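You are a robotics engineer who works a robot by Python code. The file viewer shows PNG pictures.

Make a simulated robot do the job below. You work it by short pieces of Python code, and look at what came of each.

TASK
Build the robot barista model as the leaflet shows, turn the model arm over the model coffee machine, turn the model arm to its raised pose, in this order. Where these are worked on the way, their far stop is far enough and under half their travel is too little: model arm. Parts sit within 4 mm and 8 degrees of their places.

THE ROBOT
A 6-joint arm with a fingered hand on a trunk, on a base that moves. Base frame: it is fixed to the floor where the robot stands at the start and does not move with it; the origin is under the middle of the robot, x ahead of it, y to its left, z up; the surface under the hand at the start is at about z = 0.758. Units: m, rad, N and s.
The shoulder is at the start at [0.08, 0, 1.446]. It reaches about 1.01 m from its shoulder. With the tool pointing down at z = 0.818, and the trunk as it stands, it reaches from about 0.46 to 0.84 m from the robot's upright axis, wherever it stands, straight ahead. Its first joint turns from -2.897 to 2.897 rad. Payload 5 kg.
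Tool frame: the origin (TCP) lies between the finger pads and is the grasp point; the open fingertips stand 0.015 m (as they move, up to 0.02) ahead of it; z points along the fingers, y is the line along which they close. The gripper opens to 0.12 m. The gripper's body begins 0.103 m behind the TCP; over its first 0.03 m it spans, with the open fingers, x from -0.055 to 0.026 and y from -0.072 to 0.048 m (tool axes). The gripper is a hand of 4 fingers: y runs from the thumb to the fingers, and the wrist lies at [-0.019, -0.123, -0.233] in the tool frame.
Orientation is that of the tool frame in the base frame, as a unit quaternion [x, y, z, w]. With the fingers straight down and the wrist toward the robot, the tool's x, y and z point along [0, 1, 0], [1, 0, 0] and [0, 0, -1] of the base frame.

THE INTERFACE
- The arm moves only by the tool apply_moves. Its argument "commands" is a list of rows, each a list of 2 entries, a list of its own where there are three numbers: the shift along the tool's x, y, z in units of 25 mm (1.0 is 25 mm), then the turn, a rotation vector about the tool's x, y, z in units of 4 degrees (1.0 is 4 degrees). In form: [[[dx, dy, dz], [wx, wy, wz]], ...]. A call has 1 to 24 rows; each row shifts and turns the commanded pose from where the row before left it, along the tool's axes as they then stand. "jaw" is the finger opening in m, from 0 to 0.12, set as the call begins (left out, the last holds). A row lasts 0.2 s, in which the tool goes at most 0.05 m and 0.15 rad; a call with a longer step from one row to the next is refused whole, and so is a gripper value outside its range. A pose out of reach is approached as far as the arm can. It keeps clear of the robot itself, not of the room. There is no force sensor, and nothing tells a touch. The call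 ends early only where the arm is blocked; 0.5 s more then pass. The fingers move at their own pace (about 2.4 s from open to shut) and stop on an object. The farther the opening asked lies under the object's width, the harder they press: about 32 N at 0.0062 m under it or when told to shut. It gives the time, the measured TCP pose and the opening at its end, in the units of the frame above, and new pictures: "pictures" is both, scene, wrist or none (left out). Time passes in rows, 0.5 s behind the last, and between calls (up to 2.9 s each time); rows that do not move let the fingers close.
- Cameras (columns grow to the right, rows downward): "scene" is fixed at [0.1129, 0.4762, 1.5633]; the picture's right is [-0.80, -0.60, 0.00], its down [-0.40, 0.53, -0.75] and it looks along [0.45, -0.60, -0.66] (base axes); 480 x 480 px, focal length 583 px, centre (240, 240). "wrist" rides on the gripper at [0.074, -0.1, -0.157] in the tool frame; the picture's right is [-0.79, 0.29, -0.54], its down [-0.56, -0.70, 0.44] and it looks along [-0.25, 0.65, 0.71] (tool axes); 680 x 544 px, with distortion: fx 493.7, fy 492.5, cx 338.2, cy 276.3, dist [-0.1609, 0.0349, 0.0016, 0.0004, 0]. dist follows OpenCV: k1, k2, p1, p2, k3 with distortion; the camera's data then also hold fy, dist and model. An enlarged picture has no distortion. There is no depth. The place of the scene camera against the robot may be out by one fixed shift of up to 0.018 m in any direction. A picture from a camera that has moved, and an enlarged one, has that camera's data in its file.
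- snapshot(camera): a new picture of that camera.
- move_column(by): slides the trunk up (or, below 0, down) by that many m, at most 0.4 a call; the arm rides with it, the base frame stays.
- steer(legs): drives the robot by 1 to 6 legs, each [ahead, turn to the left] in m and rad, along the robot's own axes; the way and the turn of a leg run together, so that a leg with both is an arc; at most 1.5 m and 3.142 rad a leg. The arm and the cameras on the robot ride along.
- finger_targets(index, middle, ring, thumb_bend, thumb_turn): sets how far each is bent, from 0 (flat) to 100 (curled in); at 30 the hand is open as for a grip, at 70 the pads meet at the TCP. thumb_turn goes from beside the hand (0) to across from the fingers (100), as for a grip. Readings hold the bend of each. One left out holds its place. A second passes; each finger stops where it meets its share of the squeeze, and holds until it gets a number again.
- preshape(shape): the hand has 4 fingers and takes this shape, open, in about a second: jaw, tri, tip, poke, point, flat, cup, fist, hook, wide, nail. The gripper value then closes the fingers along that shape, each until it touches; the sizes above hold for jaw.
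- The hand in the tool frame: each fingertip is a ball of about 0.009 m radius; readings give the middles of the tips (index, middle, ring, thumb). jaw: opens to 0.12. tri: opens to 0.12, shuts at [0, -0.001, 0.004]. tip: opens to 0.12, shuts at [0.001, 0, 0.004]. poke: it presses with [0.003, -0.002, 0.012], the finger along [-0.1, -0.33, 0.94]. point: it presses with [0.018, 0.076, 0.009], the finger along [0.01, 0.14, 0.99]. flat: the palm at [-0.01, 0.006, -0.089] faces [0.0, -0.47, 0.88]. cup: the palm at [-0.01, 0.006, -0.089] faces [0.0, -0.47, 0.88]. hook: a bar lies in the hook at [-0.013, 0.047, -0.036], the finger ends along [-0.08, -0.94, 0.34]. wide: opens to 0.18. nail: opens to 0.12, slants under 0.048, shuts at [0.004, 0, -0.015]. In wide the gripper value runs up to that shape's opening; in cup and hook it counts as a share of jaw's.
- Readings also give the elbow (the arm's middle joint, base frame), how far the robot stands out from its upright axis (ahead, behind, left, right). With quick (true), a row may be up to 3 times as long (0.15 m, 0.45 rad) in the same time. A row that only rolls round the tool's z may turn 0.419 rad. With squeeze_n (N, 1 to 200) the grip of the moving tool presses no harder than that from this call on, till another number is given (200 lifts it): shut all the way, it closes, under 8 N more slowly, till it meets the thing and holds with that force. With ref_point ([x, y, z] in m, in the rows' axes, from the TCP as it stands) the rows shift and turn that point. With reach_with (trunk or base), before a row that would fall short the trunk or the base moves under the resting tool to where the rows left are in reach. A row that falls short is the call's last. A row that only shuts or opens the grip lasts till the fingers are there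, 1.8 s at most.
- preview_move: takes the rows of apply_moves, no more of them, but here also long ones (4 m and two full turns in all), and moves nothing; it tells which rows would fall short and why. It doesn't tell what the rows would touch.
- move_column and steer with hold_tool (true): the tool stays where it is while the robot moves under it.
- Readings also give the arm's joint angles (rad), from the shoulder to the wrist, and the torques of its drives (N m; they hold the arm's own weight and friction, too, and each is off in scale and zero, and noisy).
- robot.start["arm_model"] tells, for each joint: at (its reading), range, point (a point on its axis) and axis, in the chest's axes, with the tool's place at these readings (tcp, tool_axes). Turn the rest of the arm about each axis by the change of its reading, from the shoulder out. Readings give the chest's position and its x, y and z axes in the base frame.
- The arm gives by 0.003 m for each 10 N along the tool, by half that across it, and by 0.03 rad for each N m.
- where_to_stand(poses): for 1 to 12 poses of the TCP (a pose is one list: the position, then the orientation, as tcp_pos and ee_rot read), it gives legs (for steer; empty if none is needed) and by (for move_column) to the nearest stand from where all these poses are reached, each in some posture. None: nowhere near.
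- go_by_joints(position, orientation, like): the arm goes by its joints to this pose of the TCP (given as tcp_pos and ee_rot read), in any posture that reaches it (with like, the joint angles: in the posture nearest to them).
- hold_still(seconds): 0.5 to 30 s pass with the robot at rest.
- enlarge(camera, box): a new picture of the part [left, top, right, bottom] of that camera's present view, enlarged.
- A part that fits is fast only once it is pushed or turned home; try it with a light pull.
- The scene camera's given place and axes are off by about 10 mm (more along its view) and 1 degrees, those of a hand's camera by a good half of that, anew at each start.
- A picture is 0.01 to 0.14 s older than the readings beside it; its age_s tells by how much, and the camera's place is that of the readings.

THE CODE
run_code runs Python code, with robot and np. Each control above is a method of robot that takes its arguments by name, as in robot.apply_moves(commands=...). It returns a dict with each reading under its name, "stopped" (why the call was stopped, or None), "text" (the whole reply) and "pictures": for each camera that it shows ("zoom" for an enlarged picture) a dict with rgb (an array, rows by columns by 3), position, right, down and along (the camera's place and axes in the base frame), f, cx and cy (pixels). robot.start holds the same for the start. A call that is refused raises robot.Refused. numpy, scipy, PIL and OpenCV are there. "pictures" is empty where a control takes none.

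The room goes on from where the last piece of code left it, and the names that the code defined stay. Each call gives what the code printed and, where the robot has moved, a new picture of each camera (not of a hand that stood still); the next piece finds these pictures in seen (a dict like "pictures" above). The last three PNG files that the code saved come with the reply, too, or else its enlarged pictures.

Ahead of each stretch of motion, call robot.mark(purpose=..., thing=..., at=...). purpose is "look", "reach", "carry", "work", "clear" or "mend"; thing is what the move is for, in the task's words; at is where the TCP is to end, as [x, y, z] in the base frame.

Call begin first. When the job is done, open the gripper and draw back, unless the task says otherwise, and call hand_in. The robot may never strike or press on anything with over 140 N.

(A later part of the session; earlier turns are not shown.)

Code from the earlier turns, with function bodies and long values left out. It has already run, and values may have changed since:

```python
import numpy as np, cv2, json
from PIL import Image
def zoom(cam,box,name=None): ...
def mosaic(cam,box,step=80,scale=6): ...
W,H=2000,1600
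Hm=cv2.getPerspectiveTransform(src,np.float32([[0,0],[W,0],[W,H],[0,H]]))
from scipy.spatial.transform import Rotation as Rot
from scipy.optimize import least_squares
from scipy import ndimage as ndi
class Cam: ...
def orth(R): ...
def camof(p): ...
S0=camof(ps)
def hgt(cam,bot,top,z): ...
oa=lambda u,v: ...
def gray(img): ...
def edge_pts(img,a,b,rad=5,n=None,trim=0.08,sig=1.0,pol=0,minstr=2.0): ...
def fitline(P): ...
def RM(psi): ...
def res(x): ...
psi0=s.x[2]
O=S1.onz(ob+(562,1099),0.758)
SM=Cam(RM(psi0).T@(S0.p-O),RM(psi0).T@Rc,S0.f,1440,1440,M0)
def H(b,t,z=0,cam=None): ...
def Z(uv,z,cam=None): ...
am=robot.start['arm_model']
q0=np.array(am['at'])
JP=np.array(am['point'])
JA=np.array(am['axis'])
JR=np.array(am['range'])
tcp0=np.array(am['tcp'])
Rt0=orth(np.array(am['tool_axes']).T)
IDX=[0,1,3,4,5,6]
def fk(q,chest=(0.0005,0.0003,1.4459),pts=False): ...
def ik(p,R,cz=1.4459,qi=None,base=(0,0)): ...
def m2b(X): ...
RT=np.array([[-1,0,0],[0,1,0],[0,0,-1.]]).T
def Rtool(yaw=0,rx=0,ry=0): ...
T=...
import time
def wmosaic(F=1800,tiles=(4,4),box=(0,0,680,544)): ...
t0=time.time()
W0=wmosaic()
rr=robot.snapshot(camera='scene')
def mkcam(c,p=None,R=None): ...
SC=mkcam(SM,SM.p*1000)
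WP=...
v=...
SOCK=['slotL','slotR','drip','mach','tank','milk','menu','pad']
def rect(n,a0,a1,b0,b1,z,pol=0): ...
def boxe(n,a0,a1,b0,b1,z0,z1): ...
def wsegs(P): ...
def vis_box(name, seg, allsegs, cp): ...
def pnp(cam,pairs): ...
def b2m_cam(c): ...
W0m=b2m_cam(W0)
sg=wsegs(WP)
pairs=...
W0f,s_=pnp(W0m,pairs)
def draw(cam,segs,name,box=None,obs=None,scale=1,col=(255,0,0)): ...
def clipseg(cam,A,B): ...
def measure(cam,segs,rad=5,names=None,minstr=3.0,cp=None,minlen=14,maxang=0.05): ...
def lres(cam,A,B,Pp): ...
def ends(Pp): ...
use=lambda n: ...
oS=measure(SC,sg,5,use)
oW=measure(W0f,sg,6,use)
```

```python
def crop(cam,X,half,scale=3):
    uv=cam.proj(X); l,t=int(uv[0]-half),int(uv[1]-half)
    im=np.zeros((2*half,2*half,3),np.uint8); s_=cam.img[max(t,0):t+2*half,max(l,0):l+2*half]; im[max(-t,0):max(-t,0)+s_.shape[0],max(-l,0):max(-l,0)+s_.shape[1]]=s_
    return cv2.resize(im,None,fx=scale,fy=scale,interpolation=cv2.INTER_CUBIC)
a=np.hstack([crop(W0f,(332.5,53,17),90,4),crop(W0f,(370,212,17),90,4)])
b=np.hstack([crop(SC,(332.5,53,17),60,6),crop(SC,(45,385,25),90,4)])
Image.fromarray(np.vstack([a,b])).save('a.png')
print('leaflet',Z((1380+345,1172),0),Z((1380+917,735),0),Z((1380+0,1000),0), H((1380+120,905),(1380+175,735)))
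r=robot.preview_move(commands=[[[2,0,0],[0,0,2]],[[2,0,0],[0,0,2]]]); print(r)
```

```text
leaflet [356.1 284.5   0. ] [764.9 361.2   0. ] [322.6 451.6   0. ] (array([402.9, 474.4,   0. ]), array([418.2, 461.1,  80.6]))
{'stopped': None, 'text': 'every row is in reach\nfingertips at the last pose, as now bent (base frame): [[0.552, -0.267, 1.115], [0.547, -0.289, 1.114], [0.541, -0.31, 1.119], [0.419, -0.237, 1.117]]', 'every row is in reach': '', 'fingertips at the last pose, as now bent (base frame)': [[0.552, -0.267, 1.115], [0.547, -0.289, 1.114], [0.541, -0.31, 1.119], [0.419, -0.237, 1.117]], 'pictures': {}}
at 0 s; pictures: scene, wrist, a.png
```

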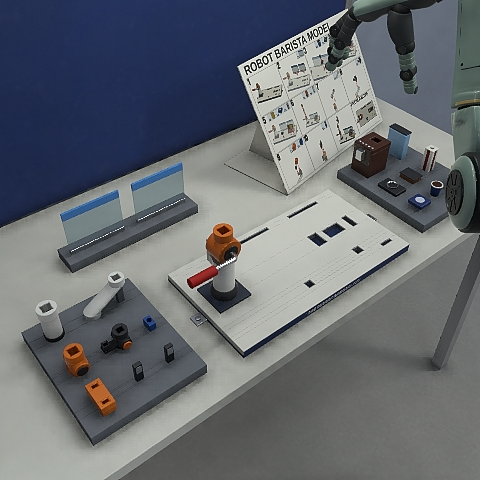

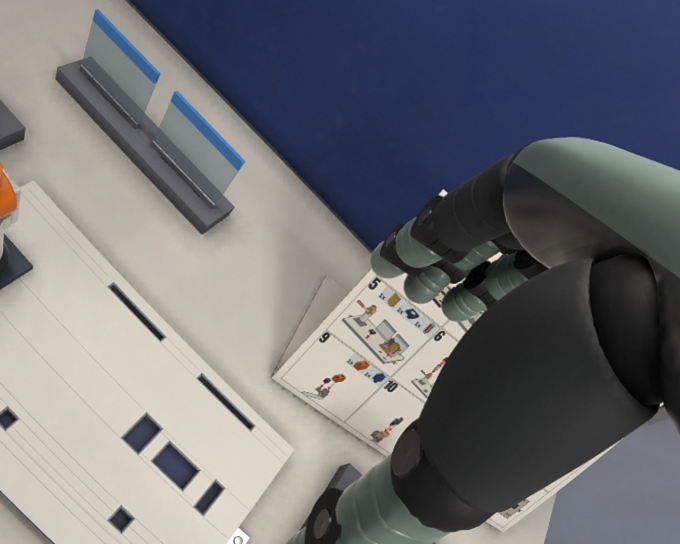

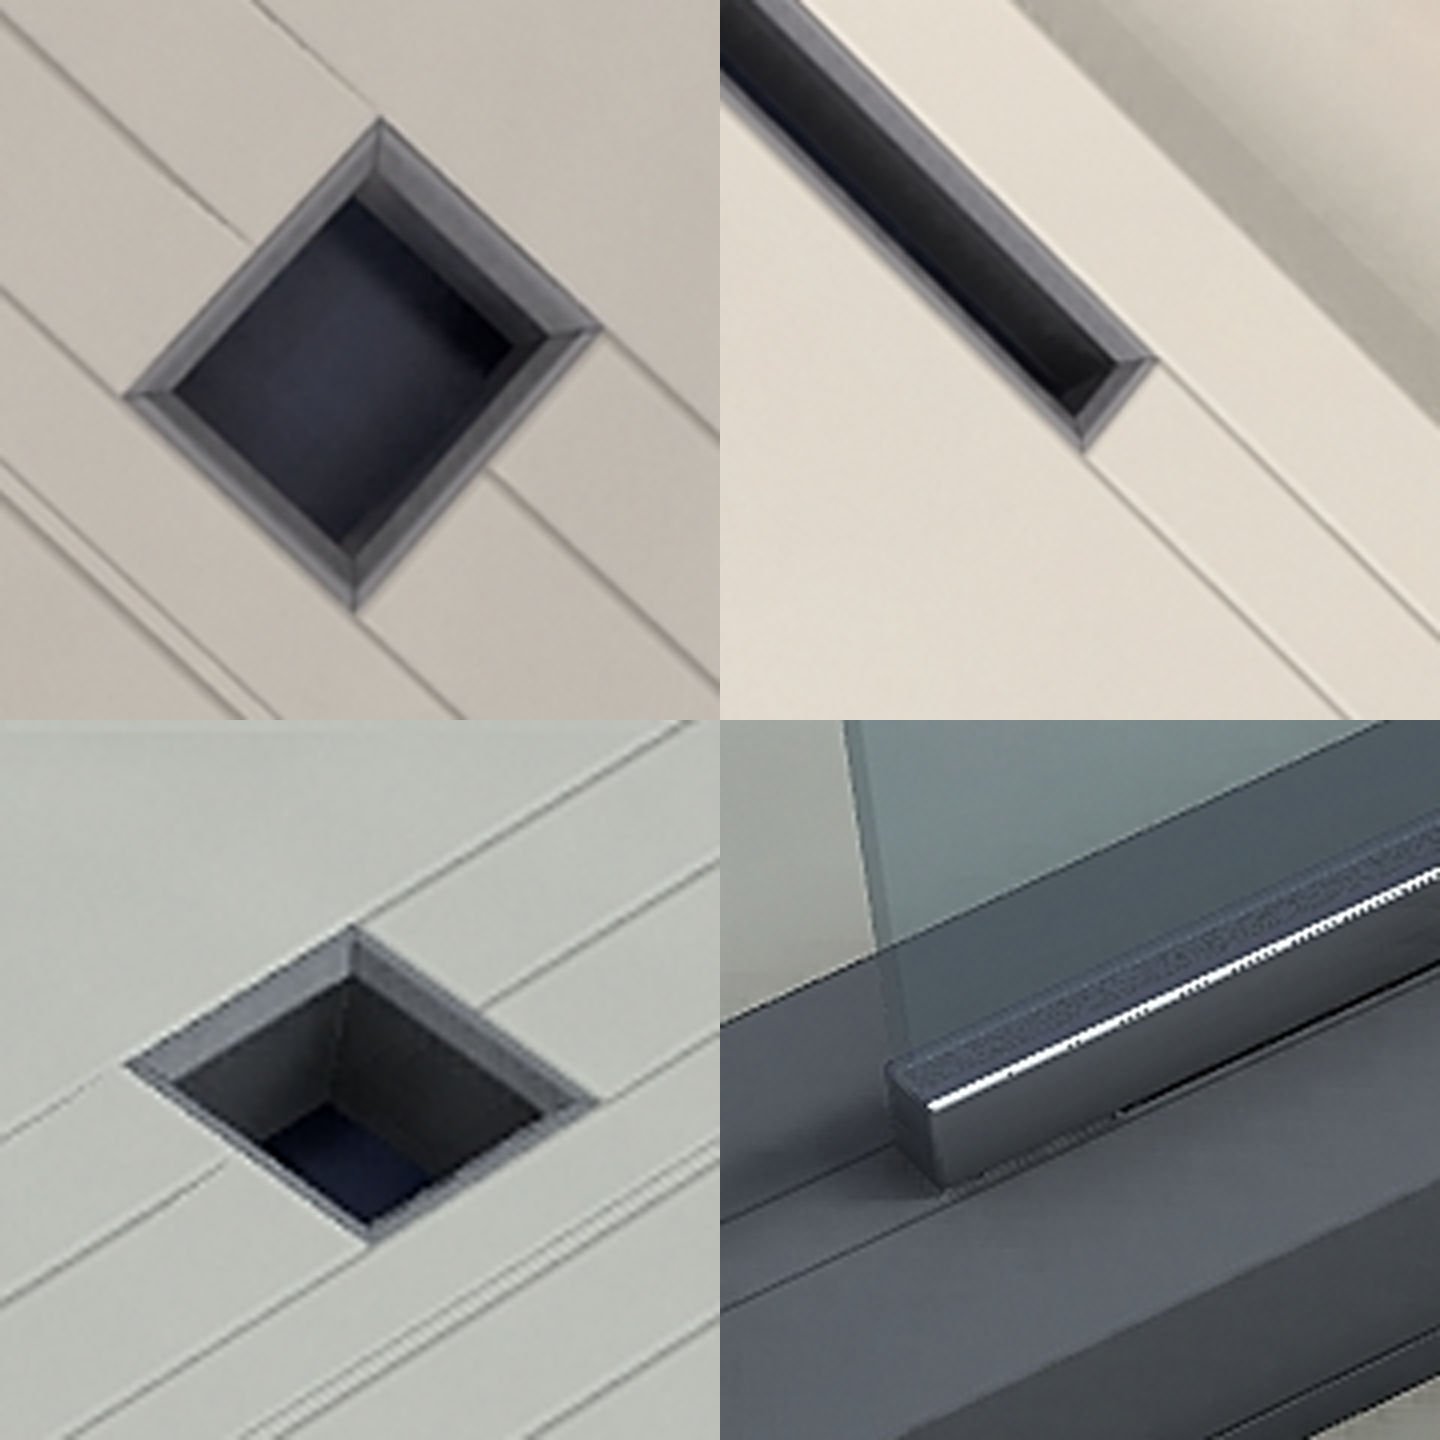

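```python
def peaks_along(img,P0,t,nn,rad,w,sig=0.9,minstr=2.5):
    o=np.arange(-rad-3,rad+3.01,0.25); al=np.linspace(-w,w,7)
    Pp=P0+t*al[:,None,None]+nn*o[None,:,None]
    if Pp.min()<1 or Pp[...,0].max()>img.shape[1]-2 or Pp[...,1].max()>img.shape[0]-2: return []
    pr=np.stack([ndi.map_coordinates(img[...,c],[Pp[...,1]-.5,Pp[...,0]-.5],order=1,output=np.float32).mean(0) for c in range(3)],1)
    if (pr.sum(1)<0.5).sum()>4: return []
    g=ndi.gaussian_filter1d(pr,sig*4,axis=0,order=1)*4; m=np.linalg.norm(g,axis=1)/1.73
    ks=np.where((m[1:-1]>m[:-2])&(m[1:-1]>=m[2:])&(m[1:-1]>minstr)&(np.abs(o[1:-1])<rad))[0]+1
    return [(o[k]+0.25*(m[k-1]-m[k+1])/(2*(m[k-1]-2*m[k]+m[k+1])-1e-9),m[k]) for k in ks]
def find_line(img,a,b,rad,mode='strong',side=0,minstr=2.5,minfrac=0.4,maxang=0.06):
    Lg=np.linalg.norm(b-a); t=(b-a)/Lg; nn=np.array([-t[1],t[0]]); trim=max(0.04,min(0.25,7/Lg)); n=int(np.clip(Lg/9,4,24))
    ss=np.linspace(trim,1-trim,n)*Lg; w=min(6,Lg*(1-2*trim)/n/2)
    C=[(i,s1,o,m) for i,s1 in enumerate(ss) for o,m in peaks_along(img,a+t*s1,t,nn,rad,w,minstr=minstr)]
    if len(C)<4: return None
    C=np.array(C); sc=C[:,1]-Lg/2; ms=min(maxang,2*rad/Lg); hyps=[]
    sl=np.arange(-ms,ms+1e-9,0.6/Lg); of=np.arange(-rad,rad,0.2)
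    Dm=np.abs(C[None,None,:,2]-of[None,:,None]-sl[:,None,None]*sc[None,None,:]); sco=(np.clip(1-(Dm/0.6)**2,0,1)*np.sqrt(C[:,3])).sum(2)
    for _ in range(5):
        i,j=np.unravel_index(sco.argmax(),sco.shape)
        if sco[i,j]<=0: break
        k=Dm[i,j]<0.55
        if k.sum()>=max(4,minfrac*n): hyps.append((np.mean(C[k,2]),np.median(C[k,3]),k))
        sco=sco-(np.clip(1-(Dm[:,:,k]/0.6)**2,0,1)*np.sqrt(C[k,3])).sum(2); Dm[:,:,k]=9
    if not hyps: return None
    mx=max(h[1] for h in hyps); mc=max(h[2].sum() for h in hyps)
    if mode=='outer': h=max([h for h in hyps if h[1]>0.3*mx and h[2].sum()>=0.6*mc],key=lambda h:side*h[0],default=hyps[0])
    else: h=max(hyps,key=lambda h:h[1]*h[2].sum()*np.exp(-0.5*(h[0]/(0.6*rad))**2))
    k=h[2]; return a+C[k,1:2]*t+C[k,2:3]*nn
def measure(cam,segs,rad=5,names=None,minstr=2.5,cp=None,minlen=14,minfrac=0.4):
    obs={}
    for n,(A,B) in segs.items():
        if names is not None and not names(n): continue
        if not vis_box(n,(A,B),segs,cam.p if cp is None else cp): continue
        c=clipseg(cam,A,B)
        if c is None or np.linalg.norm(c[0]-c[1])<minlen: continue
        mode,side='strong',0
        if n.startswith('s_'):
            b_=n.split('.')[0]; ctr=cam.proj((segs[b_+'.f'][0]+segs[b_+'.b'][0])/2); t=c[1]-c[0]
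            mode,side='outer',np.sign(np.dot(c[0]-ctr,[-t[1],t[0]]))
        Pp=find_line(cam.img,c[0],c[1],rad,mode,side,minstr,minfrac)
        if Pp is not None: obs[n]=Pp
    return obs
def pose_add(c,x): return mkcam(c,c.p+x[:3],Rot.from_rotvec(np.array(x[3:6])/1000).as_matrix()@c.R)
VIEWS=[dict(name='S0',cam=SC,kind='S'),dict(name='W0',cam=W0f,kind='W',rep=(W0.p*1000,W0.R))]
# base<-model: X_b = BO + RM(psi) X_m ; hand-eye: true cam = reported cam * (dx in cam axes, rot in cam axes)
CAL=dict(O=O*1000,psi=psi0,he=np.zeros(6))
def rep2cam(p,R,C=None):
    C=C or CAL; Mx=RM(C['psi']); return Mx.T@(p+R@C['he'][:3]-C['O']),Mx.T@R@Rot.from_rotvec(C['he'][3:]/1000).as_matrix()
def BA(verbose=True,free=None):
    global WP,CAL,SC
    keys=[k for k in WP if free is None or free(k)]; nk=len(keys); cams=[v['cam'] for v in VIEWS]
    E=[{n:ends(Pp) for n,Pp in v['obs'].items()} for v in VIEWS]
    ci=[]; m=1
    for v in VIEWS:
        if v['kind']=='S': ci.append(0)
        else: ci.append(m); m+=1
    def unpack(x):
        P=dict(WP); P.update({k:WP[k]+x[i] for i,k in enumerate(keys)})
        C=dict(O=CAL['O']+x[nk:nk+3],psi=CAL['psi']+x[nk+3]/1000,he=CAL['he']+x[nk+4:nk+10])
        cs=[pose_add(c,x[nk+10+6*ci[i]:nk+16+6*ci[i]]) for i,c in enumerate(cams)]
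        return P,C,cs
    def f(x):
        P,C,cs=unpack(x); sg=wsegs(P); r=[]
        for c,e in zip(cs,E):
            if not e: continue
            A=np.array([sg[n][0] for n in e]); B=np.array([sg[n][1] for n in e]); Q=np.array(list(e.values()))
            nr=np.cross((A-c.p)@c.R,(B-c.p)@c.R); nr/=np.hypot(nr[:,0],nr[:,1])[:,None]
            rr=((Q[...,0]-c.cx)*nr[:,:1]+(Q[...,1]-c.cy)*nr[:,1:2]+c.f*nr[:,2:]).ravel()/0.5
            r.append(np.sign(rr)*np.sqrt(2.25*np.log1p(rr**2/2.25)))
        for c,v in zip(cs,VIEWS):
            if v['kind']=='W':
                p,R=rep2cam(*v['rep'],C); r+= [(c.p-p)/0.6,Rot.from_matrix(c.R@R.T).as_rotvec()*1000/2.0]
        r+=[C['he'][:3]/4,C['he'][3:]/7,[(C['O'][2]-758)/1.0],(C['O']+RM(C['psi'])@cs[0].p-S0.p*1000)/10,x[:nk]/5]
        return np.concatenate(r)
    s=least_squares(f,np.zeros(nk+10+6*m),max_nfev=25)
    WP,CAL,cs=unpack(s.x)
    for v,c in zip(VIEWS,cs): v['cam']=c
    SC=mkcam(SC,cs[0].p,cs[0].R)
    sd=np.sqrt(np.diag(np.linalg.inv(s.jac.T@s.jac)))
    if verbose:
        sg=wsegs(WP)
        for v in VIEWS:
            rs={n:float(lres(v['cam'],*sg[n],Pp).mean()) for n,Pp in v['obs'].items()}
            s1=f"{v['name']} n={len(rs)} med={np.median(np.abs(list(rs.values()))):.2f} bad={ {n:round(x,1) for n,x in rs.items() if abs(x)>1.3} }"
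            if v['kind']=='W':
                p,R=rep2cam(*v['rep']); s1+=f" dp={np.round(v['cam'].p-p,2)} dr={np.round(Rot.from_matrix(v['cam'].R@R.T).as_rotvec()*1000,1)}"
            print(s1)
        print('CAL',CAL,'sd',sd[nk:nk+10].round(2))
def remeasure(rad=4):
    sg=wsegs(WP)
    for v in VIEWS: v['obs']=measure(v['cam'],sg,rad,lambda n:use(n) and not any(n.startswith(x) for x in v.get('skip',())))
use=lambda n: not(n.startswith('plateB') or 'V.' in n and not n.startswith('p1') and not n.startswith('p2'))
WP['p_band']=16.5
remeasure(6); BA(False); remeasure(4); BA()
print({k:round(float(v),2) for k,v in WP.items()})
```

```text
S0 n=63 med=0.12 bad={'tlB.l': 1.4, 's_tank.l': -1.7}
W0 n=52 med=0.09 bad={'s_slotL.f': 3.5, 's_slotR.f': 3.0} dp=[-0.04 -0.06  0.18] dr=[-0.3  0.1  0.3]
CAL {'O': array([467.5697, -16.7386, 757.536 ]), 'psi': np.float64(-0.255893130037815), 'he': array([ 1.8688, -3.1929, -7.4952, -0.5299, -4.697 , -1.8725])} sd [3.94 3.88 0.97 6.45 3.32 3.45 2.86 3.82 3.4  4.69]
{'Lp': 425.8, 'Wp': 227.3, 'hp': 17.72, 'ht': 21.56, 'rk_a0': -133.3, 'rk_a1': 163.57, 'rk_b0': 358.06, 'rk_b1': 413.76, 'tl_a0': -271.66, 'tl_a1': -64.1, 'tl_b0': 14.98, 'tl_b1': 262.46, 'tr_a0': 490.19, 'tr_a1': 698.35, 'tr_b0': 14.81, 'tr_b1': 262.4, 's_slotL_a': 193.24, 's_slotL_b': 211.29, 's_slotL_w': 83.88, 's_slotL_d': 8.75, 's_slotR_a': 331.8, 's_slotR_b': 211.26, 's_slotR_w': 83.9, 's_slotR_d': 8.86, 's_drip_a': 290.25, 's_drip_b': 123.76, 's_drip_w': 24.55, 's_drip_d': 36.45, 's_mach_a': 336.78, 's_mach_b': 123.79, 's_mach_w': 44.31, 's_mach_d': 28.46, 's_tank_a': 383.32, 's_tank_b': 123.77, 's_tank_w': 14.6, 's_tank_d': 36.45, 's_milk_a': 331.83, 's_milk_b': 52.53, 's_milk_w': 18.59, 's_milk_d': 18.6, 's_menu_a': 393.5, 's_menu_b': 32.72, 's_menu_w': 27.75, 's_menu_d':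 9.64, 's_pad_a': 193.21, 's_pad_b': 44.61, 's_pad_w': 16.64, 's_pad_d': 16.59, 'p1_a': -59.13, 'p1_b': 386.17, 'p2_a': 89.31, 'p2_b': 386.2, 'p_L': 118.48, 'p_t': 4.65, 'p_z': 120.51, 'p_band': 15.72}
at 0 s; pictures: none, as the robot has not moved
```

```python
def b2m(p): return RM(CAL['psi']).T@(np.array(p)*1000-CAL['O'])
def m2b(X): return (CAL['O']+RM(CAL['psi'])@np.array(X,float))/1000
def toolm(r): return b2m(r['tcp_pos']),RM(CAL['psi']).T@Rot.from_quat(r['ee_rot']).as_matrix()
def circ_overlay(cam,Xs,ctr,half,scale,rad=9):
    im=crop(cam,ctr,half,scale); uv0=cam.proj(ctr); l,t=int(uv0[0]-half),int(uv0[1]-half)
    for X in Xs:
        d=X-cam.p; D=np.linalg.norm(d); d/=D; e1=np.cross(d,[0,0,1]); e1/=np.linalg.norm(e1); e2=np.cross(d,e1); th=np.linspace(0,2*np.pi,60)
        Pp=cam.proj(X+rad*(np.cos(th)[:,None]*e1+np.sin(th)[:,None]*e2))
        cv2.polylines(im,[np.round(((Pp-[l,t])*scale-.5)*16).astype(np.int32)],True,(255,0,0),1,cv2.LINE_AA,4)
    return im
p,R=toolm(robot.start); tips=[p+R@np.array(t)*1000 for t in robot.start['fingertips']]
print(p,tips)
a=circ_overlay(VIEWS[1]['cam'],tips,tips[1],300,1.5); b=circ_overlay(SC,tips,tips[0],150,3); c=circ_overlay(SC,tips,tips[3],150,3); d=circ_overlay(VIEWS[1]['cam'],tips,tips[3],300,1.5)
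Image.fromarray(np.vstack([np.hstack([a,b]),np.hstack([d,c])])).save('a.png')
```

```text
[324.0888  96.5026 360.564 ] [array([299.626 , 159.9777, 356.864 ]), array([319.9034, 166.6266, 356.064 ]), array([340.7033, 172.0685, 360.864 ]), array([341.1917,  29.5514, 358.664 ])]
at 0 s; pictures: a.png
```

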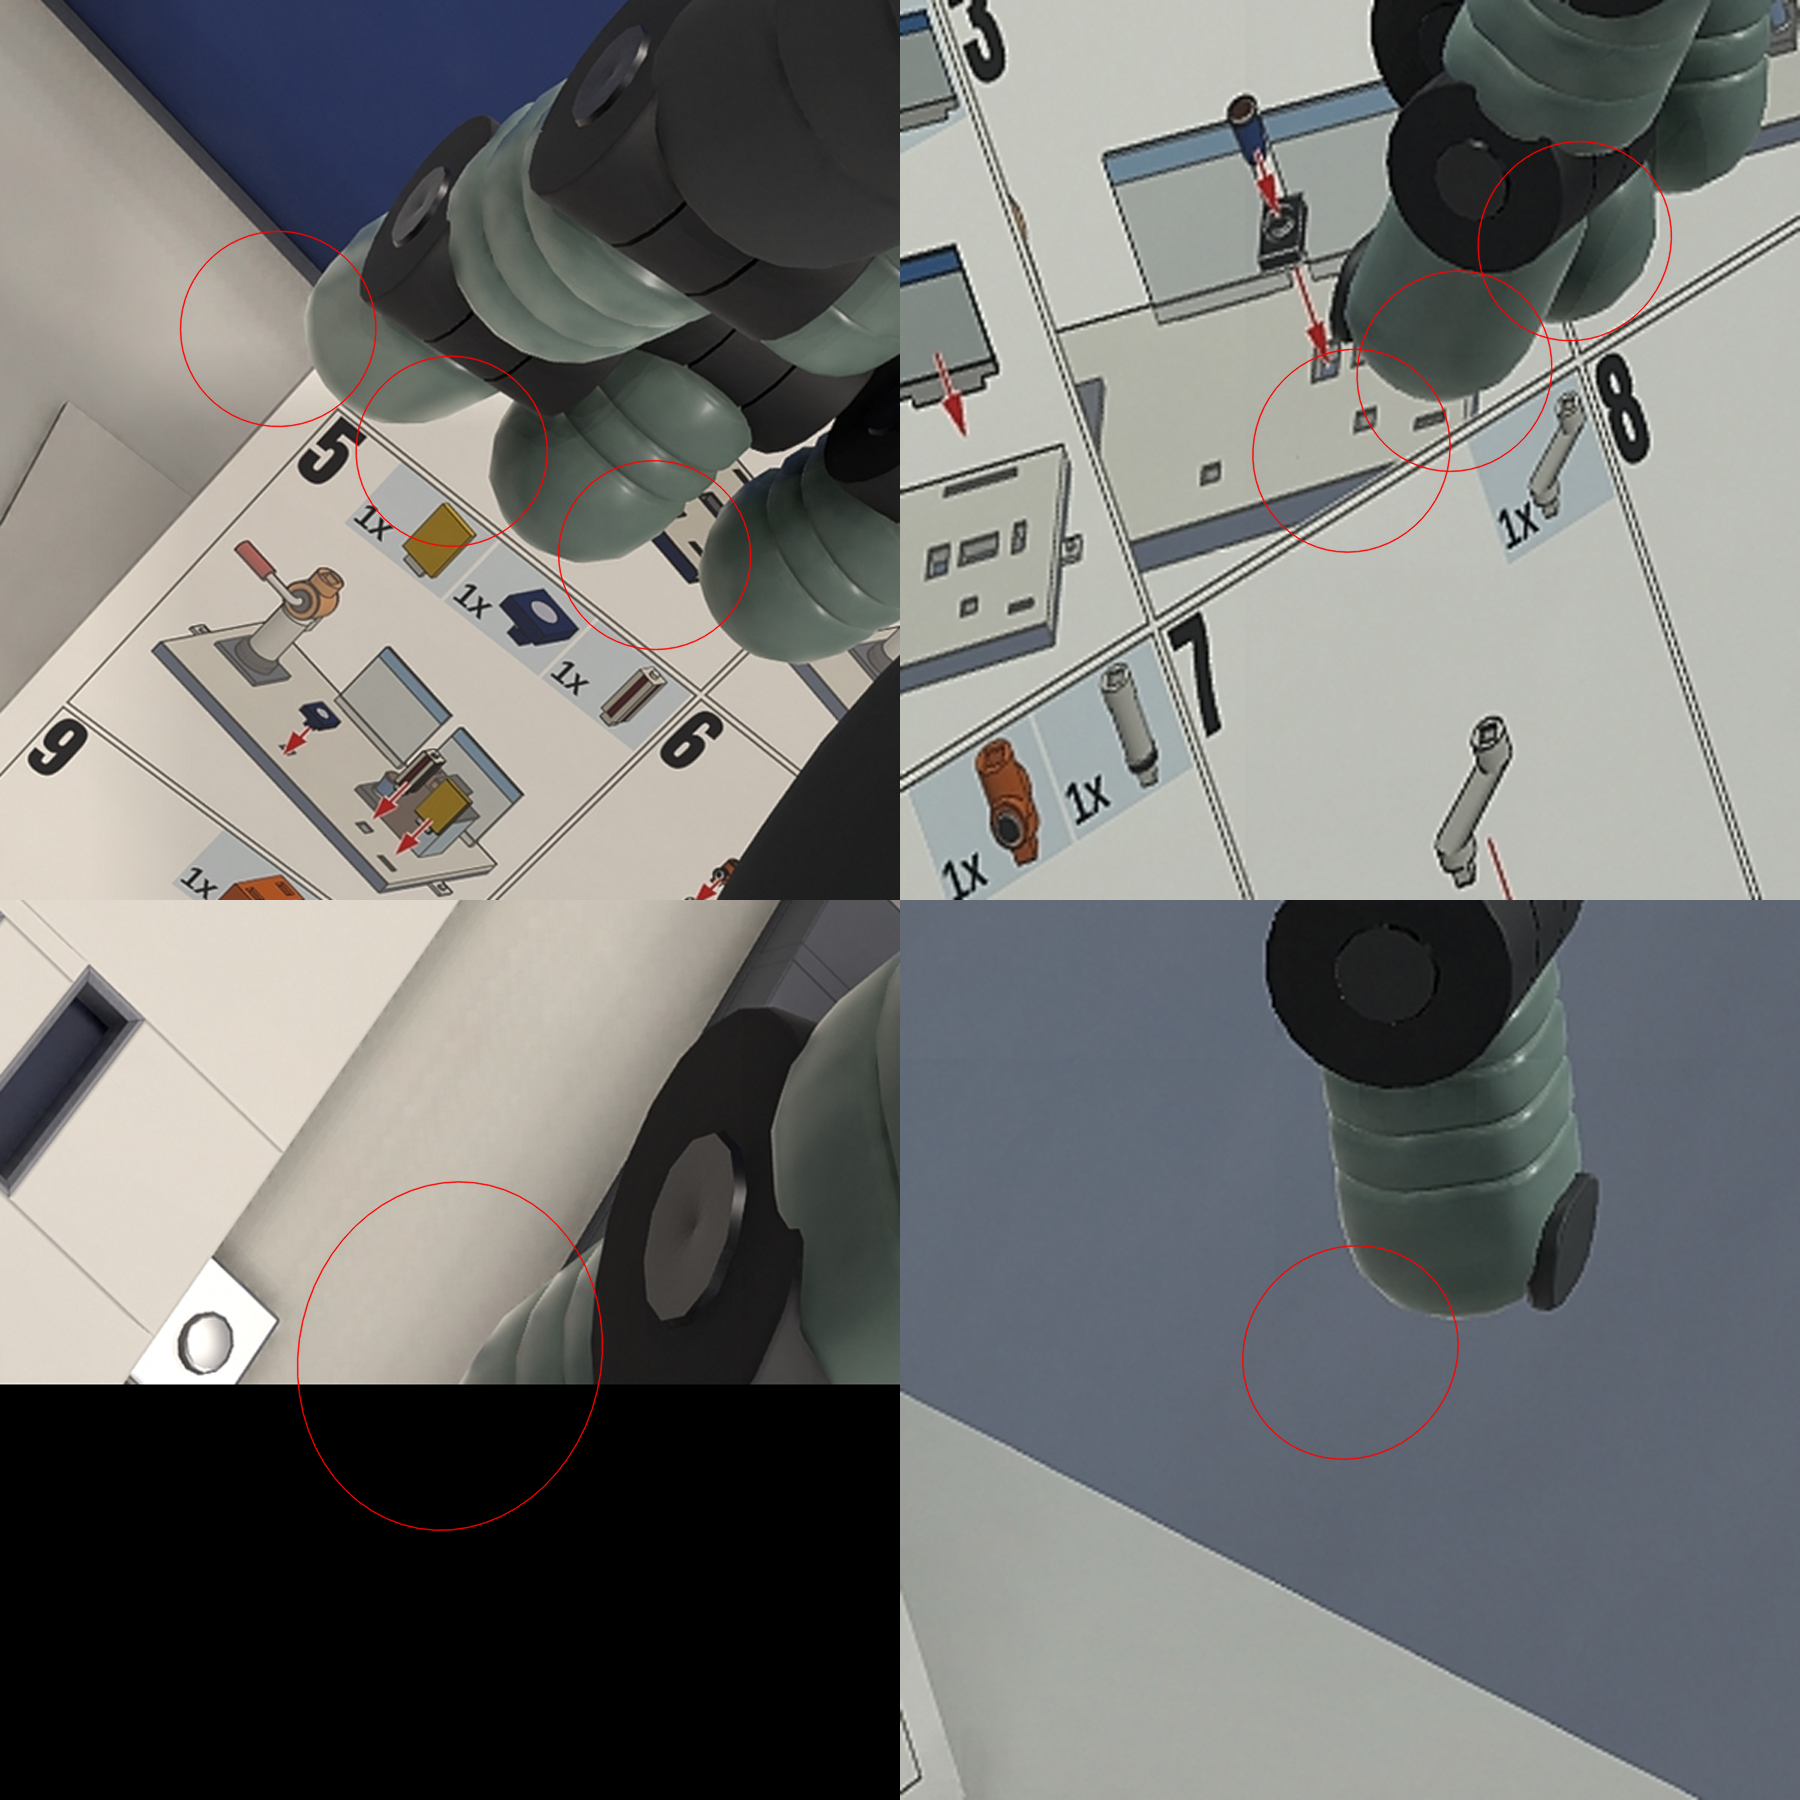

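```python
def uncrop(cam,ctr,half,scale,uv):
    uv0=cam.proj(ctr); return np.array([int(uv0[0]-half),int(uv0[1]-half)])+np.array(uv)/scale
cw=VIEWS[1]['cam']
ow=[uncrop(cw,tips[1],300,1.5,u) for u in [(402,325),(585,467),(795,568)]]
os_=[uncrop(SC,tips[0],150,3,u) for u in [(547,302),(655,222),(768,95)]]+[uncrop(SC,tips[3],150,3,(550,312))]
def tri(cs,uvs):
    A=np.zeros((3,3)); b=np.zeros(3)
    for c,uv in zip(cs,uvs):
        d=c.ray(uv); Mx=np.eye(3)-np.outer(d,d); A+=Mx; b+=Mx@c.p
    X=np.linalg.solve(A,b); return X,[np.linalg.norm(np.cross(X-c.p,c.ray(uv))) for c,uv in zip(cs,uvs)]
for i in range(3):
    X,e=tri([cw,SC],[ow[i],os_[i]]); print(X,np.round(e,2),X-tips[i], 'in cam',(X-cw.p)@cw.R, 'nominal',(np.array(robot.start['tcp_pos'])+Rot.from_quat(robot.start['ee_rot']).as_matrix()@robot.start['fingertips'][i]-W0.p)@W0.R*1000)
```

```text
[305.7387 156.0562 371.2893] [0.13 0.13] [ 6.1127 -3.9215 14.4253] in cam [ 23.5347  -7.4037 236.521 ] nominal [ 14.0668 -10.678  241.5301]
[327.2415 162.9288 369.9588] [0.16 0.16] [ 7.3381 -3.6979 13.8948] in cam [ 40.9831   4.9702 243.857 ] nominal [ 30.8356   0.6696 248.3169]
[347.608  168.9654 374.5576] [0. 0.] [ 6.9047 -3.1031 13.6936] in cam [ 60.4372  14.3551 246.2746] nominal [ 50.4204  10.5577 250.3047]
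at 0 s; pictures: none, as the robot has not moved
```

```python
TIPOBS=[]  # (view index, tip position in base mm, uv)
Rs=Rot.from_quat(robot.start['ee_rot']).as_matrix()
tb=[(np.array(robot.start['tcp_pos'])+Rs@t)*1000 for t in robot.start['fingertips']]
for i in range(3): TIPOBS.append((1,tb[i],ow[i]))
for i in range(4): TIPOBS.append((0,tb[i],os_[i]))
def BA(verbose=True,free=None,last=99):
    global WP,CAL,SC
    keys=[k for k in WP if free is None or free(k)]; nk=len(keys); cams=[v['cam'] for v in VIEWS]
    E=[{n:ends(Pp) for n,Pp in v['obs'].items()} for v in VIEWS]
    ci=[]; m=1
    for v in VIEWS:
        if v['kind']=='S': ci.append(0)
        else: ci.append(m); m+=1
    def unpack(x):
        P=dict(WP); P.update({k:WP[k]+x[i] for i,k in enumerate(keys)})
        C=dict(O=CAL['O']+x[nk:nk+3],psi=CAL['psi']+x[nk+3]/1000,he=CAL['he']+x[nk+4:nk+10])
        cs=[pose_add(c,x[nk+10+6*ci[i]:nk+16+6*ci[i]]) for i,c in enumerate(cams)]
        return P,C,cs
    def f(x):
        P,C,cs=unpack(x); sg=wsegs(P); r=[]
        for c,e in zip(cs,E):
            if not e: continue
            A=np.array([sg[n][0] for n in e]); B=np.array([sg[n][1] for n in e]); Q=np.array(list(e.values()))
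            nr=np.cross((A-c.p)@c.R,(B-c.p)@c.R); nr/=np.hypot(nr[:,0],nr[:,1])[:,None]
            rr=((Q[...,0]-c.cx)*nr[:,:1]+(Q[...,1]-c.cy)*nr[:,1:2]+c.f*nr[:,2:]).ravel()/0.5
            r.append(np.sign(rr)*np.sqrt(2.25*np.log1p(rr**2/2.25)))
        for c,v in zip(cs,VIEWS):
            if v['kind']=='W':
                p,R=rep2cam(*v['rep'],C); w=v.get('w',1); r+= [w*(c.p-p)/0.7,w*Rot.from_matrix(c.R@R.T).as_rotvec()*1000/2.5]
        for i,Xb,uv in TIPOBS:
            X=RM(C['psi']).T@(Xb-C['O']); c=cs[i]; r.append((c.proj(X)-uv)*np.linalg.norm(X-c.p)/c.f/2.5)
        r+=[C['he'][:3]/5,C['he'][3:]/8,[(C['O'][2]+P['hp']-758)/1.5,(P['Lp']-430)/1.0],(C['O']+RM(C['psi'])@cs[0].p-S0.p*1000)/15,x[:nk]/30]
        return np.concatenate(r)
    s=least_squares(f,np.zeros(nk+10+6*m),max_nfev=40)
    WP,CAL,cs=unpack(s.x)
    for v,c in zip(VIEWS,cs): v['cam']=c
    SC=mkcam(SC,cs[0].p,cs[0].R)
    sd=np.sqrt(np.diag(np.linalg.inv(s.jac.T@s.jac)))
    if verbose:
        sg=wsegs(WP)
        for v in VIEWS[-last:]:
            rs={n:float(lres(v['cam'],*sg[n],Pp).mean()) for n,Pp in v['obs'].items()}
            s1=f"{v['name']} n={len(rs)} med={np.median(np.abs(list(rs.values()))):.2f} bad={ {n:round(x,1) for n,x in rs.items() if abs(x)>1.5} }"
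            if v['kind']=='W':
                p,R=rep2cam(*v['rep']); s1+=f" dp={np.round(v['cam'].p-p,2)} dr={np.round(Rot.from_matrix(v['cam'].R@R.T).as_rotvec()*1000,1)}"
            print(s1)
        print('CAL',CAL,'sd',sd[nk:nk+10].round(2))
        print('tips',[np.round((cs[i].proj(b2m(Xb/1000))-uv)*np.linalg.norm(b2m(Xb/1000)-cs[i].p)/cs[i].f,1).tolist() for i,Xb,uv in TIPOBS])
BA(False);BA()
print({k:round(float(v),2) for k,v in WP.items()})
```

```text
S0 n=63 med=0.12 bad={'s_tank.l': -1.7}
W0 n=52 med=0.09 bad={'s_slotL.f': 3.5, 's_slotR.f': 3.0} dp=[-0.15 -0.02 -0.08] dr=[-0.4  0.1  0.6]
CAL {'O': array([470.7262,  -8.3047, 740.0301]), 'psi': np.float64(-0.2521465338244022), 'he': array([-7.8746, -3.1816,  1.8026,  1.1753, -6.266 , -4.3086])} sd [2.78 1.98 1.2  6.96 1.62 1.58 2.05 4.23 3.81 5.14]
tips [[-0.1, 0.6], [-0.7, -0.7], [-0.8, -0.1], [-0.0, 0.3], [-0.6, 0.6], [0.1, 0.5], [-0.3, -1.1]]
{'Lp': 430.07, 'Wp': 229.57, 'hp': 17.92, 'ht': 21.78, 'rk_a0': -134.62, 'rk_a1': 165.21, 'rk_b0': 361.64, 'rk_b1': 417.88, 'tl_a0': -274.37, 'tl_a1': -64.74, 'tl_b0': 15.16, 'tl_b1': 265.09, 'tr_a0': 495.11, 'tr_a1': 705.37, 'tr_b0': 14.97, 'tr_b1': 262.36, 's_slotL_a': 195.17, 's_slotL_b': 213.4, 's_slotL_w': 84.72, 's_slotL_d': 8.84, 's_slotR_a': 335.12, 's_slotR_b': 213.36, 's_slotR_w': 84.74, 's_slotR_d': 8.96, 's_drip_a': 293.16, 's_drip_b': 125.0, 's_drip_w': 24.79, 's_drip_d': 36.81, 's_mach_a': 340.15, 's_mach_b': 125.03, 's_mach_w': 44.76, 's_mach_d': 28.74, 's_tank_a': 387.15, 's_tank_b': 125.01, 's_tank_w': 14.74, 's_tank_d': 36.81, 's_milk_a': 335.15, 's_milk_b': 53.06, 's_milk_w': 18.77, 's_milk_d': 18.78, 's_menu_a': 396.76, 's_menu_b': 33.06, 's_menu_w': 29.38, 's_menu_d': 9.74, 's_pad_a': 195.13, 's_pad_b': 45.06, 's_pad_w': 16.81, 's_pad_d': 16.75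, 'p1_a': -59.72, 'p1_b': 390.05, 'p2_a': 90.21, 'p2_b': 390.08, 'p_L': 119.66, 'p_t': 4.69, 'p_z': 121.71, 'p_band': 15.88}
at 0 s; pictures: none, as the robot has not moved
```

```python
from scipy.spatial.transform import Slerp
CMD=[np.array([0.4784,-0.3552,1.1188])*1000,np.array([[0,1,0],[1,0,0],[0,0,-1.]])]   # commanded pose, base mm
LOG=[]; LAST=robot.start
def cmdm(): return b2m(CMD[0]/1000),RM(CAL['psi']).T@CMD[1]
def path(wps,start=None,v=38,acc=14,w=0.13,blend=25,vend=None):
    p0,R0=start or cmdm(); Ps=[p0]; Rs=[R0]; Vs=[]
    for wp in wps:
        Ps.append(np.array(wp[0],float)); Rs.append(Rs[-1] if len(wp)<2 or wp[1] is None else wp[1]); Vs.append(wp[2] if len(wp)>2 else v)
    n=len(Ps); Ls=[np.linalg.norm(Ps[i+1]-Ps[i]) for i in range(n-1)]
    def lin(i,s): return Ps[i]+(Ps[i+1]-Ps[i])*s,(Rot.from_rotvec(Rot.from_matrix(Rs[i+1]@Rs[i].T).as_rotvec()*s)*Rot.from_matrix(Rs[i]))
    br=[0]+[min(blend,0.45*Ls[i-1],0.45*Ls[i]) for i in range(1,n-1)]+[0]
    X=[];Q=[];V=[]
    for i in range(n-1):
        s0=br[i]/max(Ls[i],1e-9); s1=1-br[i+1]/max(Ls[i],1e-9)
        for s in np.linspace(s0,s1,60,endpoint=(i==n-2)):
            a,b=lin(i,s); X.append(a);Q.append(b);V.append(Vs[i])
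        if i<n-2:
            A,qa=lin(i,s1); B,qb=lin(i+1,br[i+1]/max(Ls[i+1],1e-9))
            for t in np.linspace(0,1,30,endpoint=False):
                X.append((1-t)**2*A+2*t*(1-t)*Ps[i+1]+t*t*B); Q.append(Rot.from_rotvec((qb*qa.inv()).as_rotvec()*t)*qa); V.append(min(max(Vs[i],Vs[i+1]),np.sqrt(acc*max(br[i+1],3))*1.3))
    X=np.array(X); Q=Rot.concatenate(Q); V=np.array(V,float)
    ds=np.maximum(np.linalg.norm(np.diff(X,axis=0),axis=1),(Q[1:]*Q[:-1].inv()).magnitude()*V[1:]/w)+1e-9
    V[0]=min(V[0],acc*0.5); V[-1]=min(V[-1],vend or acc*0.35)
    for i in range(1,len(V)): V[i]=min(V[i],np.sqrt(V[i-1]**2+2*acc*ds[i-1]))
    for i in range(len(V)-2,-1,-1): V[i]=min(V[i],np.sqrt(V[i+1]**2+2*acc*ds[i]))
    T=np.r_[0,np.cumsum(ds/((V[1:]+V[:-1])/2))]; N=max(1,int(np.ceil(T[-1]-1e-6))); tt=np.minimum(np.arange(1,N+1)*T[-1]/N,T[-1])
    Xo=np.stack([np.interp(tt,T,X[:,k]) for k in range(3)],1); Qo=Slerp(T,Q)(tt).as_matrix()
    return list(zip(Xo,Qo))
def rows_of(poses):
    p,R=cmdm(); rows=[]
    for X,Q in poses:
        rows.append([(R.T@(X-p)/25).tolist(),(np.degrees(Rot.from_matrix(R.T@Q).as_rotvec())/4).tolist()]); p,R=X,Q
    return rows
def report(r):
    p,R=toolm(r); pc,Rc_=cmdm()
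    print(f"t={r['clock']} stop={r['stopped']} tcp={p.round(1)} err={(p-pc).round(1)} rerr={(Rot.from_matrix(R@Rc_.T).as_rotvec()*1000).round(0)} open={r['opening']*1000:.1f} chest={r['chest position'][2]} q={r['joint angles']}")
    print('   tips',(np.array(r['fingertips'])*1000).round(1).tolist(),'tq',r['joint torques'])
def run(poses,quiet=False,**kw):
    global LAST
    for k in range(0,len(poses),24):
        ch=poses[k:k+24]; rows=rows_of(ch)
        if np.abs(np.array(rows)).max()>0.2:
            pv=robot.preview_move(commands=rows)
            if 'every row is in reach' not in pv['text'] and 'reach_with' not in kw: print('NOT RUN:',pv['text']); raise RuntimeError('reach')
        r=robot.apply_moves(commands=rows,**kw); LAST=r
        CMD[0]=m2b(ch[-1][0])*1000; CMD[1]=RM(CAL['psi'])@ch[-1][1]; LOG.append((CMD[0].copy(),CMD[1].copy(),{a:b for a,b in r.items() if a!='pictures'}))
        if r['stopped']: print(r['text']); raise RuntimeError('stopped')
    if not quiet: report(r)
    return r
def move(wps,v=38,acc=14,blend=25,vend=None,**kw): return run(path(wps,v=v,acc=acc,blend=blend,vend=vend),**kw)
def mark(purpose,thing,X): robot.mark(purpose=purpose,thing=thing,at=[round(float(x),4) for x in m2b(X)])
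def shape(s):
    global LAST
    LAST=robot.preshape(shape=s); report(LAST)
mark('reach','left glass pane',(-60,390,113))
shape('tri')
r=move([((60,310,235),Rtool()),((-60,390,160),Rtool())],blend=80,jaw=0.04)
print(r['text'])
```

```text
t=0.9 stop=None tcp=[333.5  94.3 378.2] err=[-0.5  0.3 -0.6] rerr=[ 0.  0. -0.] open=118.5 chest=1.4459 q=[0.937, 0.496, 0.0, 1.993, 0.564, -2.0, -0.571]
   tips [[10.3, 68.5, 4.2], [-11.3, 69.1, 4.5], [-33.1, -9.4, -62.7], [-0.3, -70.5, 2.4]] tq [0.07, 21.13, -0.34, 7.14, 0.56, 1.17, 0.05]
t=4.8 stop=None tcp=[-59.9 390.4 160.8] err=[0.1 0.4 0.8] rerr=[ 0. -3.  4.] open=39.7 chest=1.4459 q=[0.054, 0.813, 0.0, 0.693, -0.155, -0.871, 0.257]
   tips [[11.3, 28.9, 5.0], [-12.6, 29.2, 4.7], [-33.2, -9.1, -64.7], [-0.1, -29.9, 2.7]] tq [-0.62, 28.95, -0.52, 9.89, -0.41, 1.38, 0.04]
clock: 4.8
tcp_pos: [0.8637, -0.0477, 0.9008]
ee_rot: [0.789, 0.614, -0.001, 0.001]
opening: 0.0397
shape: tri
bend: [56.0, 57.0, 95.0, 57.0, 100.0]
fingertips: [[0.0113, 0.0289, 0.005], [-0.0126, 0.0292, 0.0047], [-0.0332, -0.0091, -0.0647], [-0.0001, -0.0299, 0.0027]]
joint angles: [0.054, 0.813, 0.0, 0.693, -0.155, -0.871, 0.257]
joint torques: [-0.62, 28.95, -0.52, 9.89, -0.41, 1.38, 0.04]
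elbow: [0.4021, -0.0205, 1.1951]
joints allow a turn about the tool's z of: [0.524, -0.524]
trunk travel left (down, up): [-0.725, 0.115]
robot x, y, heading: [0.0013, -0.0019, -0.002]
stands out: [0.934, 0.296, 0.338, 0.338]
chest position: [0.0007, 0.0005, 1.4459]
chest axes: [[1.0, 0.0, -0.0002], [0.0, 1.0, 0.0], [0.0002, 0.0, 1.0]]
at 5 s; pictures: scene, wrist
```

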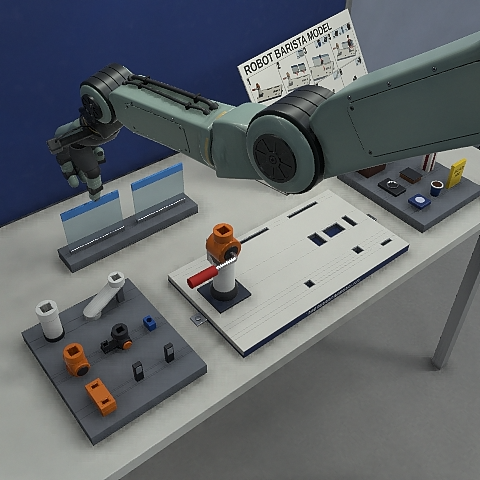

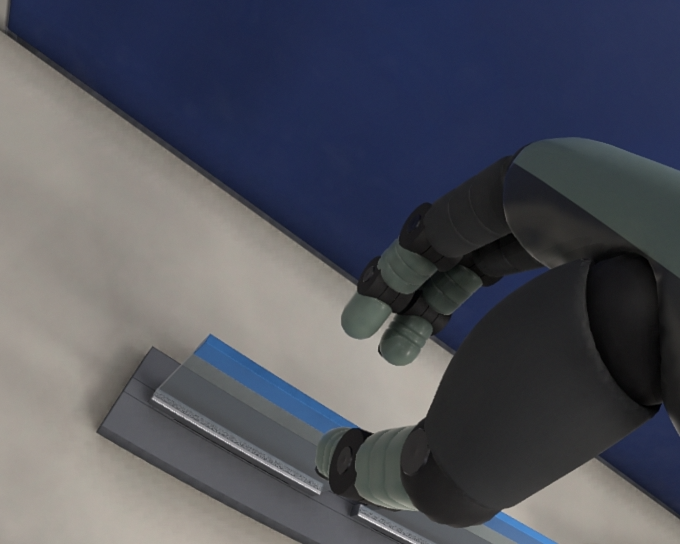

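```python
def smosaic(box):
    l,t,r_,b=[int(x) for x in box]; img=np.zeros((2880,2880,3),np.float32); ws=np.zeros((2880,2880),np.float32)
    nx=max(1,int(np.ceil((r_-l-6)/74))); ny=max(1,int(np.ceil((b-t-6)/74)))
    wy=np.minimum(np.arange(480),np.arange(480)[::-1]); wt=(np.clip(wy-1,0.01,30)[:,None]*np.clip(wy-1,0.01,30)[None,:]).astype(np.float32)
    for y in (np.linspace(t,b-80,ny) if ny>1 else [(t+b)/2-40]):
        for x in (np.linspace(l,r_-80,nx) if nx>1 else [(l+r_)/2-40]):
            x=int(np.clip(round(x),0,400)); y=int(np.clip(round(y),0,400)); p=zoom('scene',[x,y,x+80,y+80])
            img[y*6:y*6+480,x*6:x*6+480]+=p['rgb']*wt[...,None]; ws[y*6:y*6+480,x*6:x*6+480]+=wt
    c=mkcam(SC); c.img=(img/np.maximum(ws,1e-6)[...,None]).clip(0,255).astype(np.uint8); c.given=p['position']; return c
def sview(X,half=40):
    uv=SC.proj(X)/6; return smosaic([uv[0]-half,uv[1]-half,uv[0]+half,uv[1]+half])
def wview(name,F=1800,tiles=(4,4),box=(0,0,680,544)):
    c=wmosaic(F,tiles,box); rep=(c.p*1000,c.R.copy()); p,R=rep2cam(*rep)
    return dict(name=name,kind='W',cam=mkcam(c,p,R),rep=rep,read={a:b for a,b in LAST.items() if a!='pictures'})
def refine(v,rads=(14,6,4),names=None,prior=(1.5,4)):
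    sg=wsegs(WP); c0=mkcam(v['cam'],*rep2cam(*v['rep']))
    for rad in rads:
        v['obs']=measure(v['cam'],sg,rad,lambda n:use(n) and not any(n.startswith(x) for x in SKIP+list(v.get('skip',()))) and (names is None or names(n)))
        E={n:ends(Pp) for n,Pp in v['obs'].items()}
        def f(x):
            c=pose_add(v['cam'],x); rr=np.concatenate([lres(c,*sg[n],e) for n,e in E.items()]+[np.zeros(1)])/(rad/8)
            return np.r_[np.sign(rr)*np.sqrt(2.25*np.log1p(rr**2/2.25)),(c.p-c0.p)/prior[0],Rot.from_matrix(c.R@c0.R.T).as_rotvec()*1000/prior[1]]
        s=least_squares(f,np.zeros(6)); v['cam']=pose_add(v['cam'],s.x)
    rs={n:float(lres(v['cam'],*sg[n],Pp).mean()) for n,Pp in v['obs'].items()}
    print(v['name'],'n',len(rs),'med',np.median(np.abs(list(rs.values()))).round(2),'bad',{n:round(x,1) for n,x in rs.items() if abs(x)>1.5},'dp',(v['cam'].p-c0.p).round(2),'dr',(Rot.from_matrix(v['cam'].R@c0.R.T).as_rotvec()*1000).round(1),'sd',np.sqrt(np.diag(np.linalg.inv(s.jac.T@s.jac))).round(2))
SKIP=[]
Sa=smosaic([280,20,380,100]); Sb=smosaic([380,130,480,235])
Image.fromarray(cv2.warpPerspective(Sa.img,Hm,(W,H),flags=cv2.INTER_CUBIC)[150:640,1000:2000]).resize((1600,784)).save('a.png')
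Image.fromarray(Sb.img[780:1410,2280:2880]).resize((1200,1260)).save('b.png')
v=wview('W1'); refine(v,(25,10,5),prior=(4,10)); draw(v['cam'],wsegs(WP),'c.png',(0,800,2400,2280),v['obs'],0.7);
```

```text
Traceback (most recent call last):
  File "code17", line 29, in <module>
    Image.fromarray(cv2.warpPerspective(Sa.img,Hm,(W,H),flags=cv2.INTER_CUBIC)[150:640,1000:2000]).resize((1600,784)).save('a.png')
                    ~~~~~~~~~~~~~~~~~~~^^^^^^^^^^^^^^^^^^^^^^^^^^^^^^^^^^^^^^^
cv2.error: OpenCV(4.12.0) :-1: error: (-5:Bad argument) in function 'warpPerspective'
> Overload resolution failed:
>  - Can't parse 'dsize'. Sequence item with index 1 has a wrong type
>  - Can't parse 'dsize'. Sequence item with index 1 has a wrong type
at 5 s; pictures: 070_zoom.png, 071_zoom.png, 072_zoom.png
```

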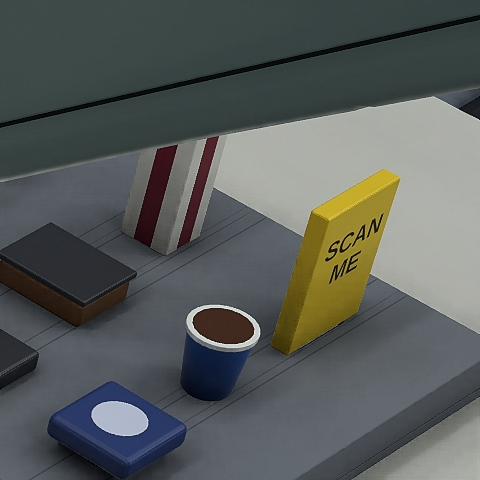

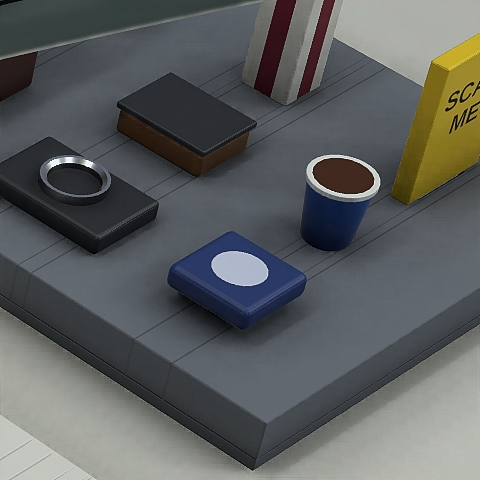

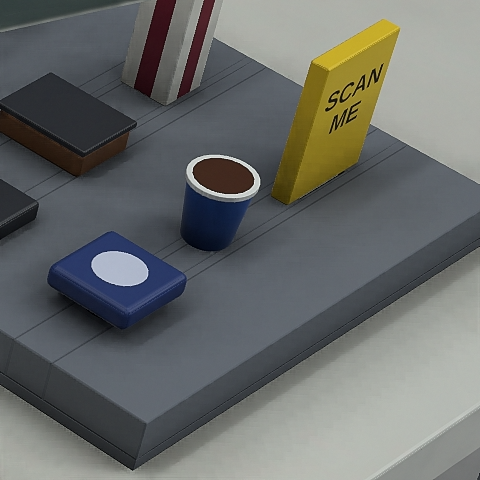

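```python
Image.fromarray(cv2.warpPerspective(Sa.img,Hm,(2000,1600),flags=cv2.INTER_CUBIC)[150:640,1000:2000]).resize((1600,784)).save('a.png')
v=wview('W1'); refine(v,(25,10,5),prior=(4,10)); draw(v['cam'],wsegs(WP),'c.png',(0,800,2400,2280),v['obs'],0.7);
```

```text
W1 n 15 med 0.48 bad {'rkT.l': 3.1} dp [-0.57 -1.19 -1.24] dr [ 1.4 -0.5  0.9] sd [0.21 0.41 0.32 1.05 0.7  0.43]
at 5 s; pictures: a.png, c.png
```

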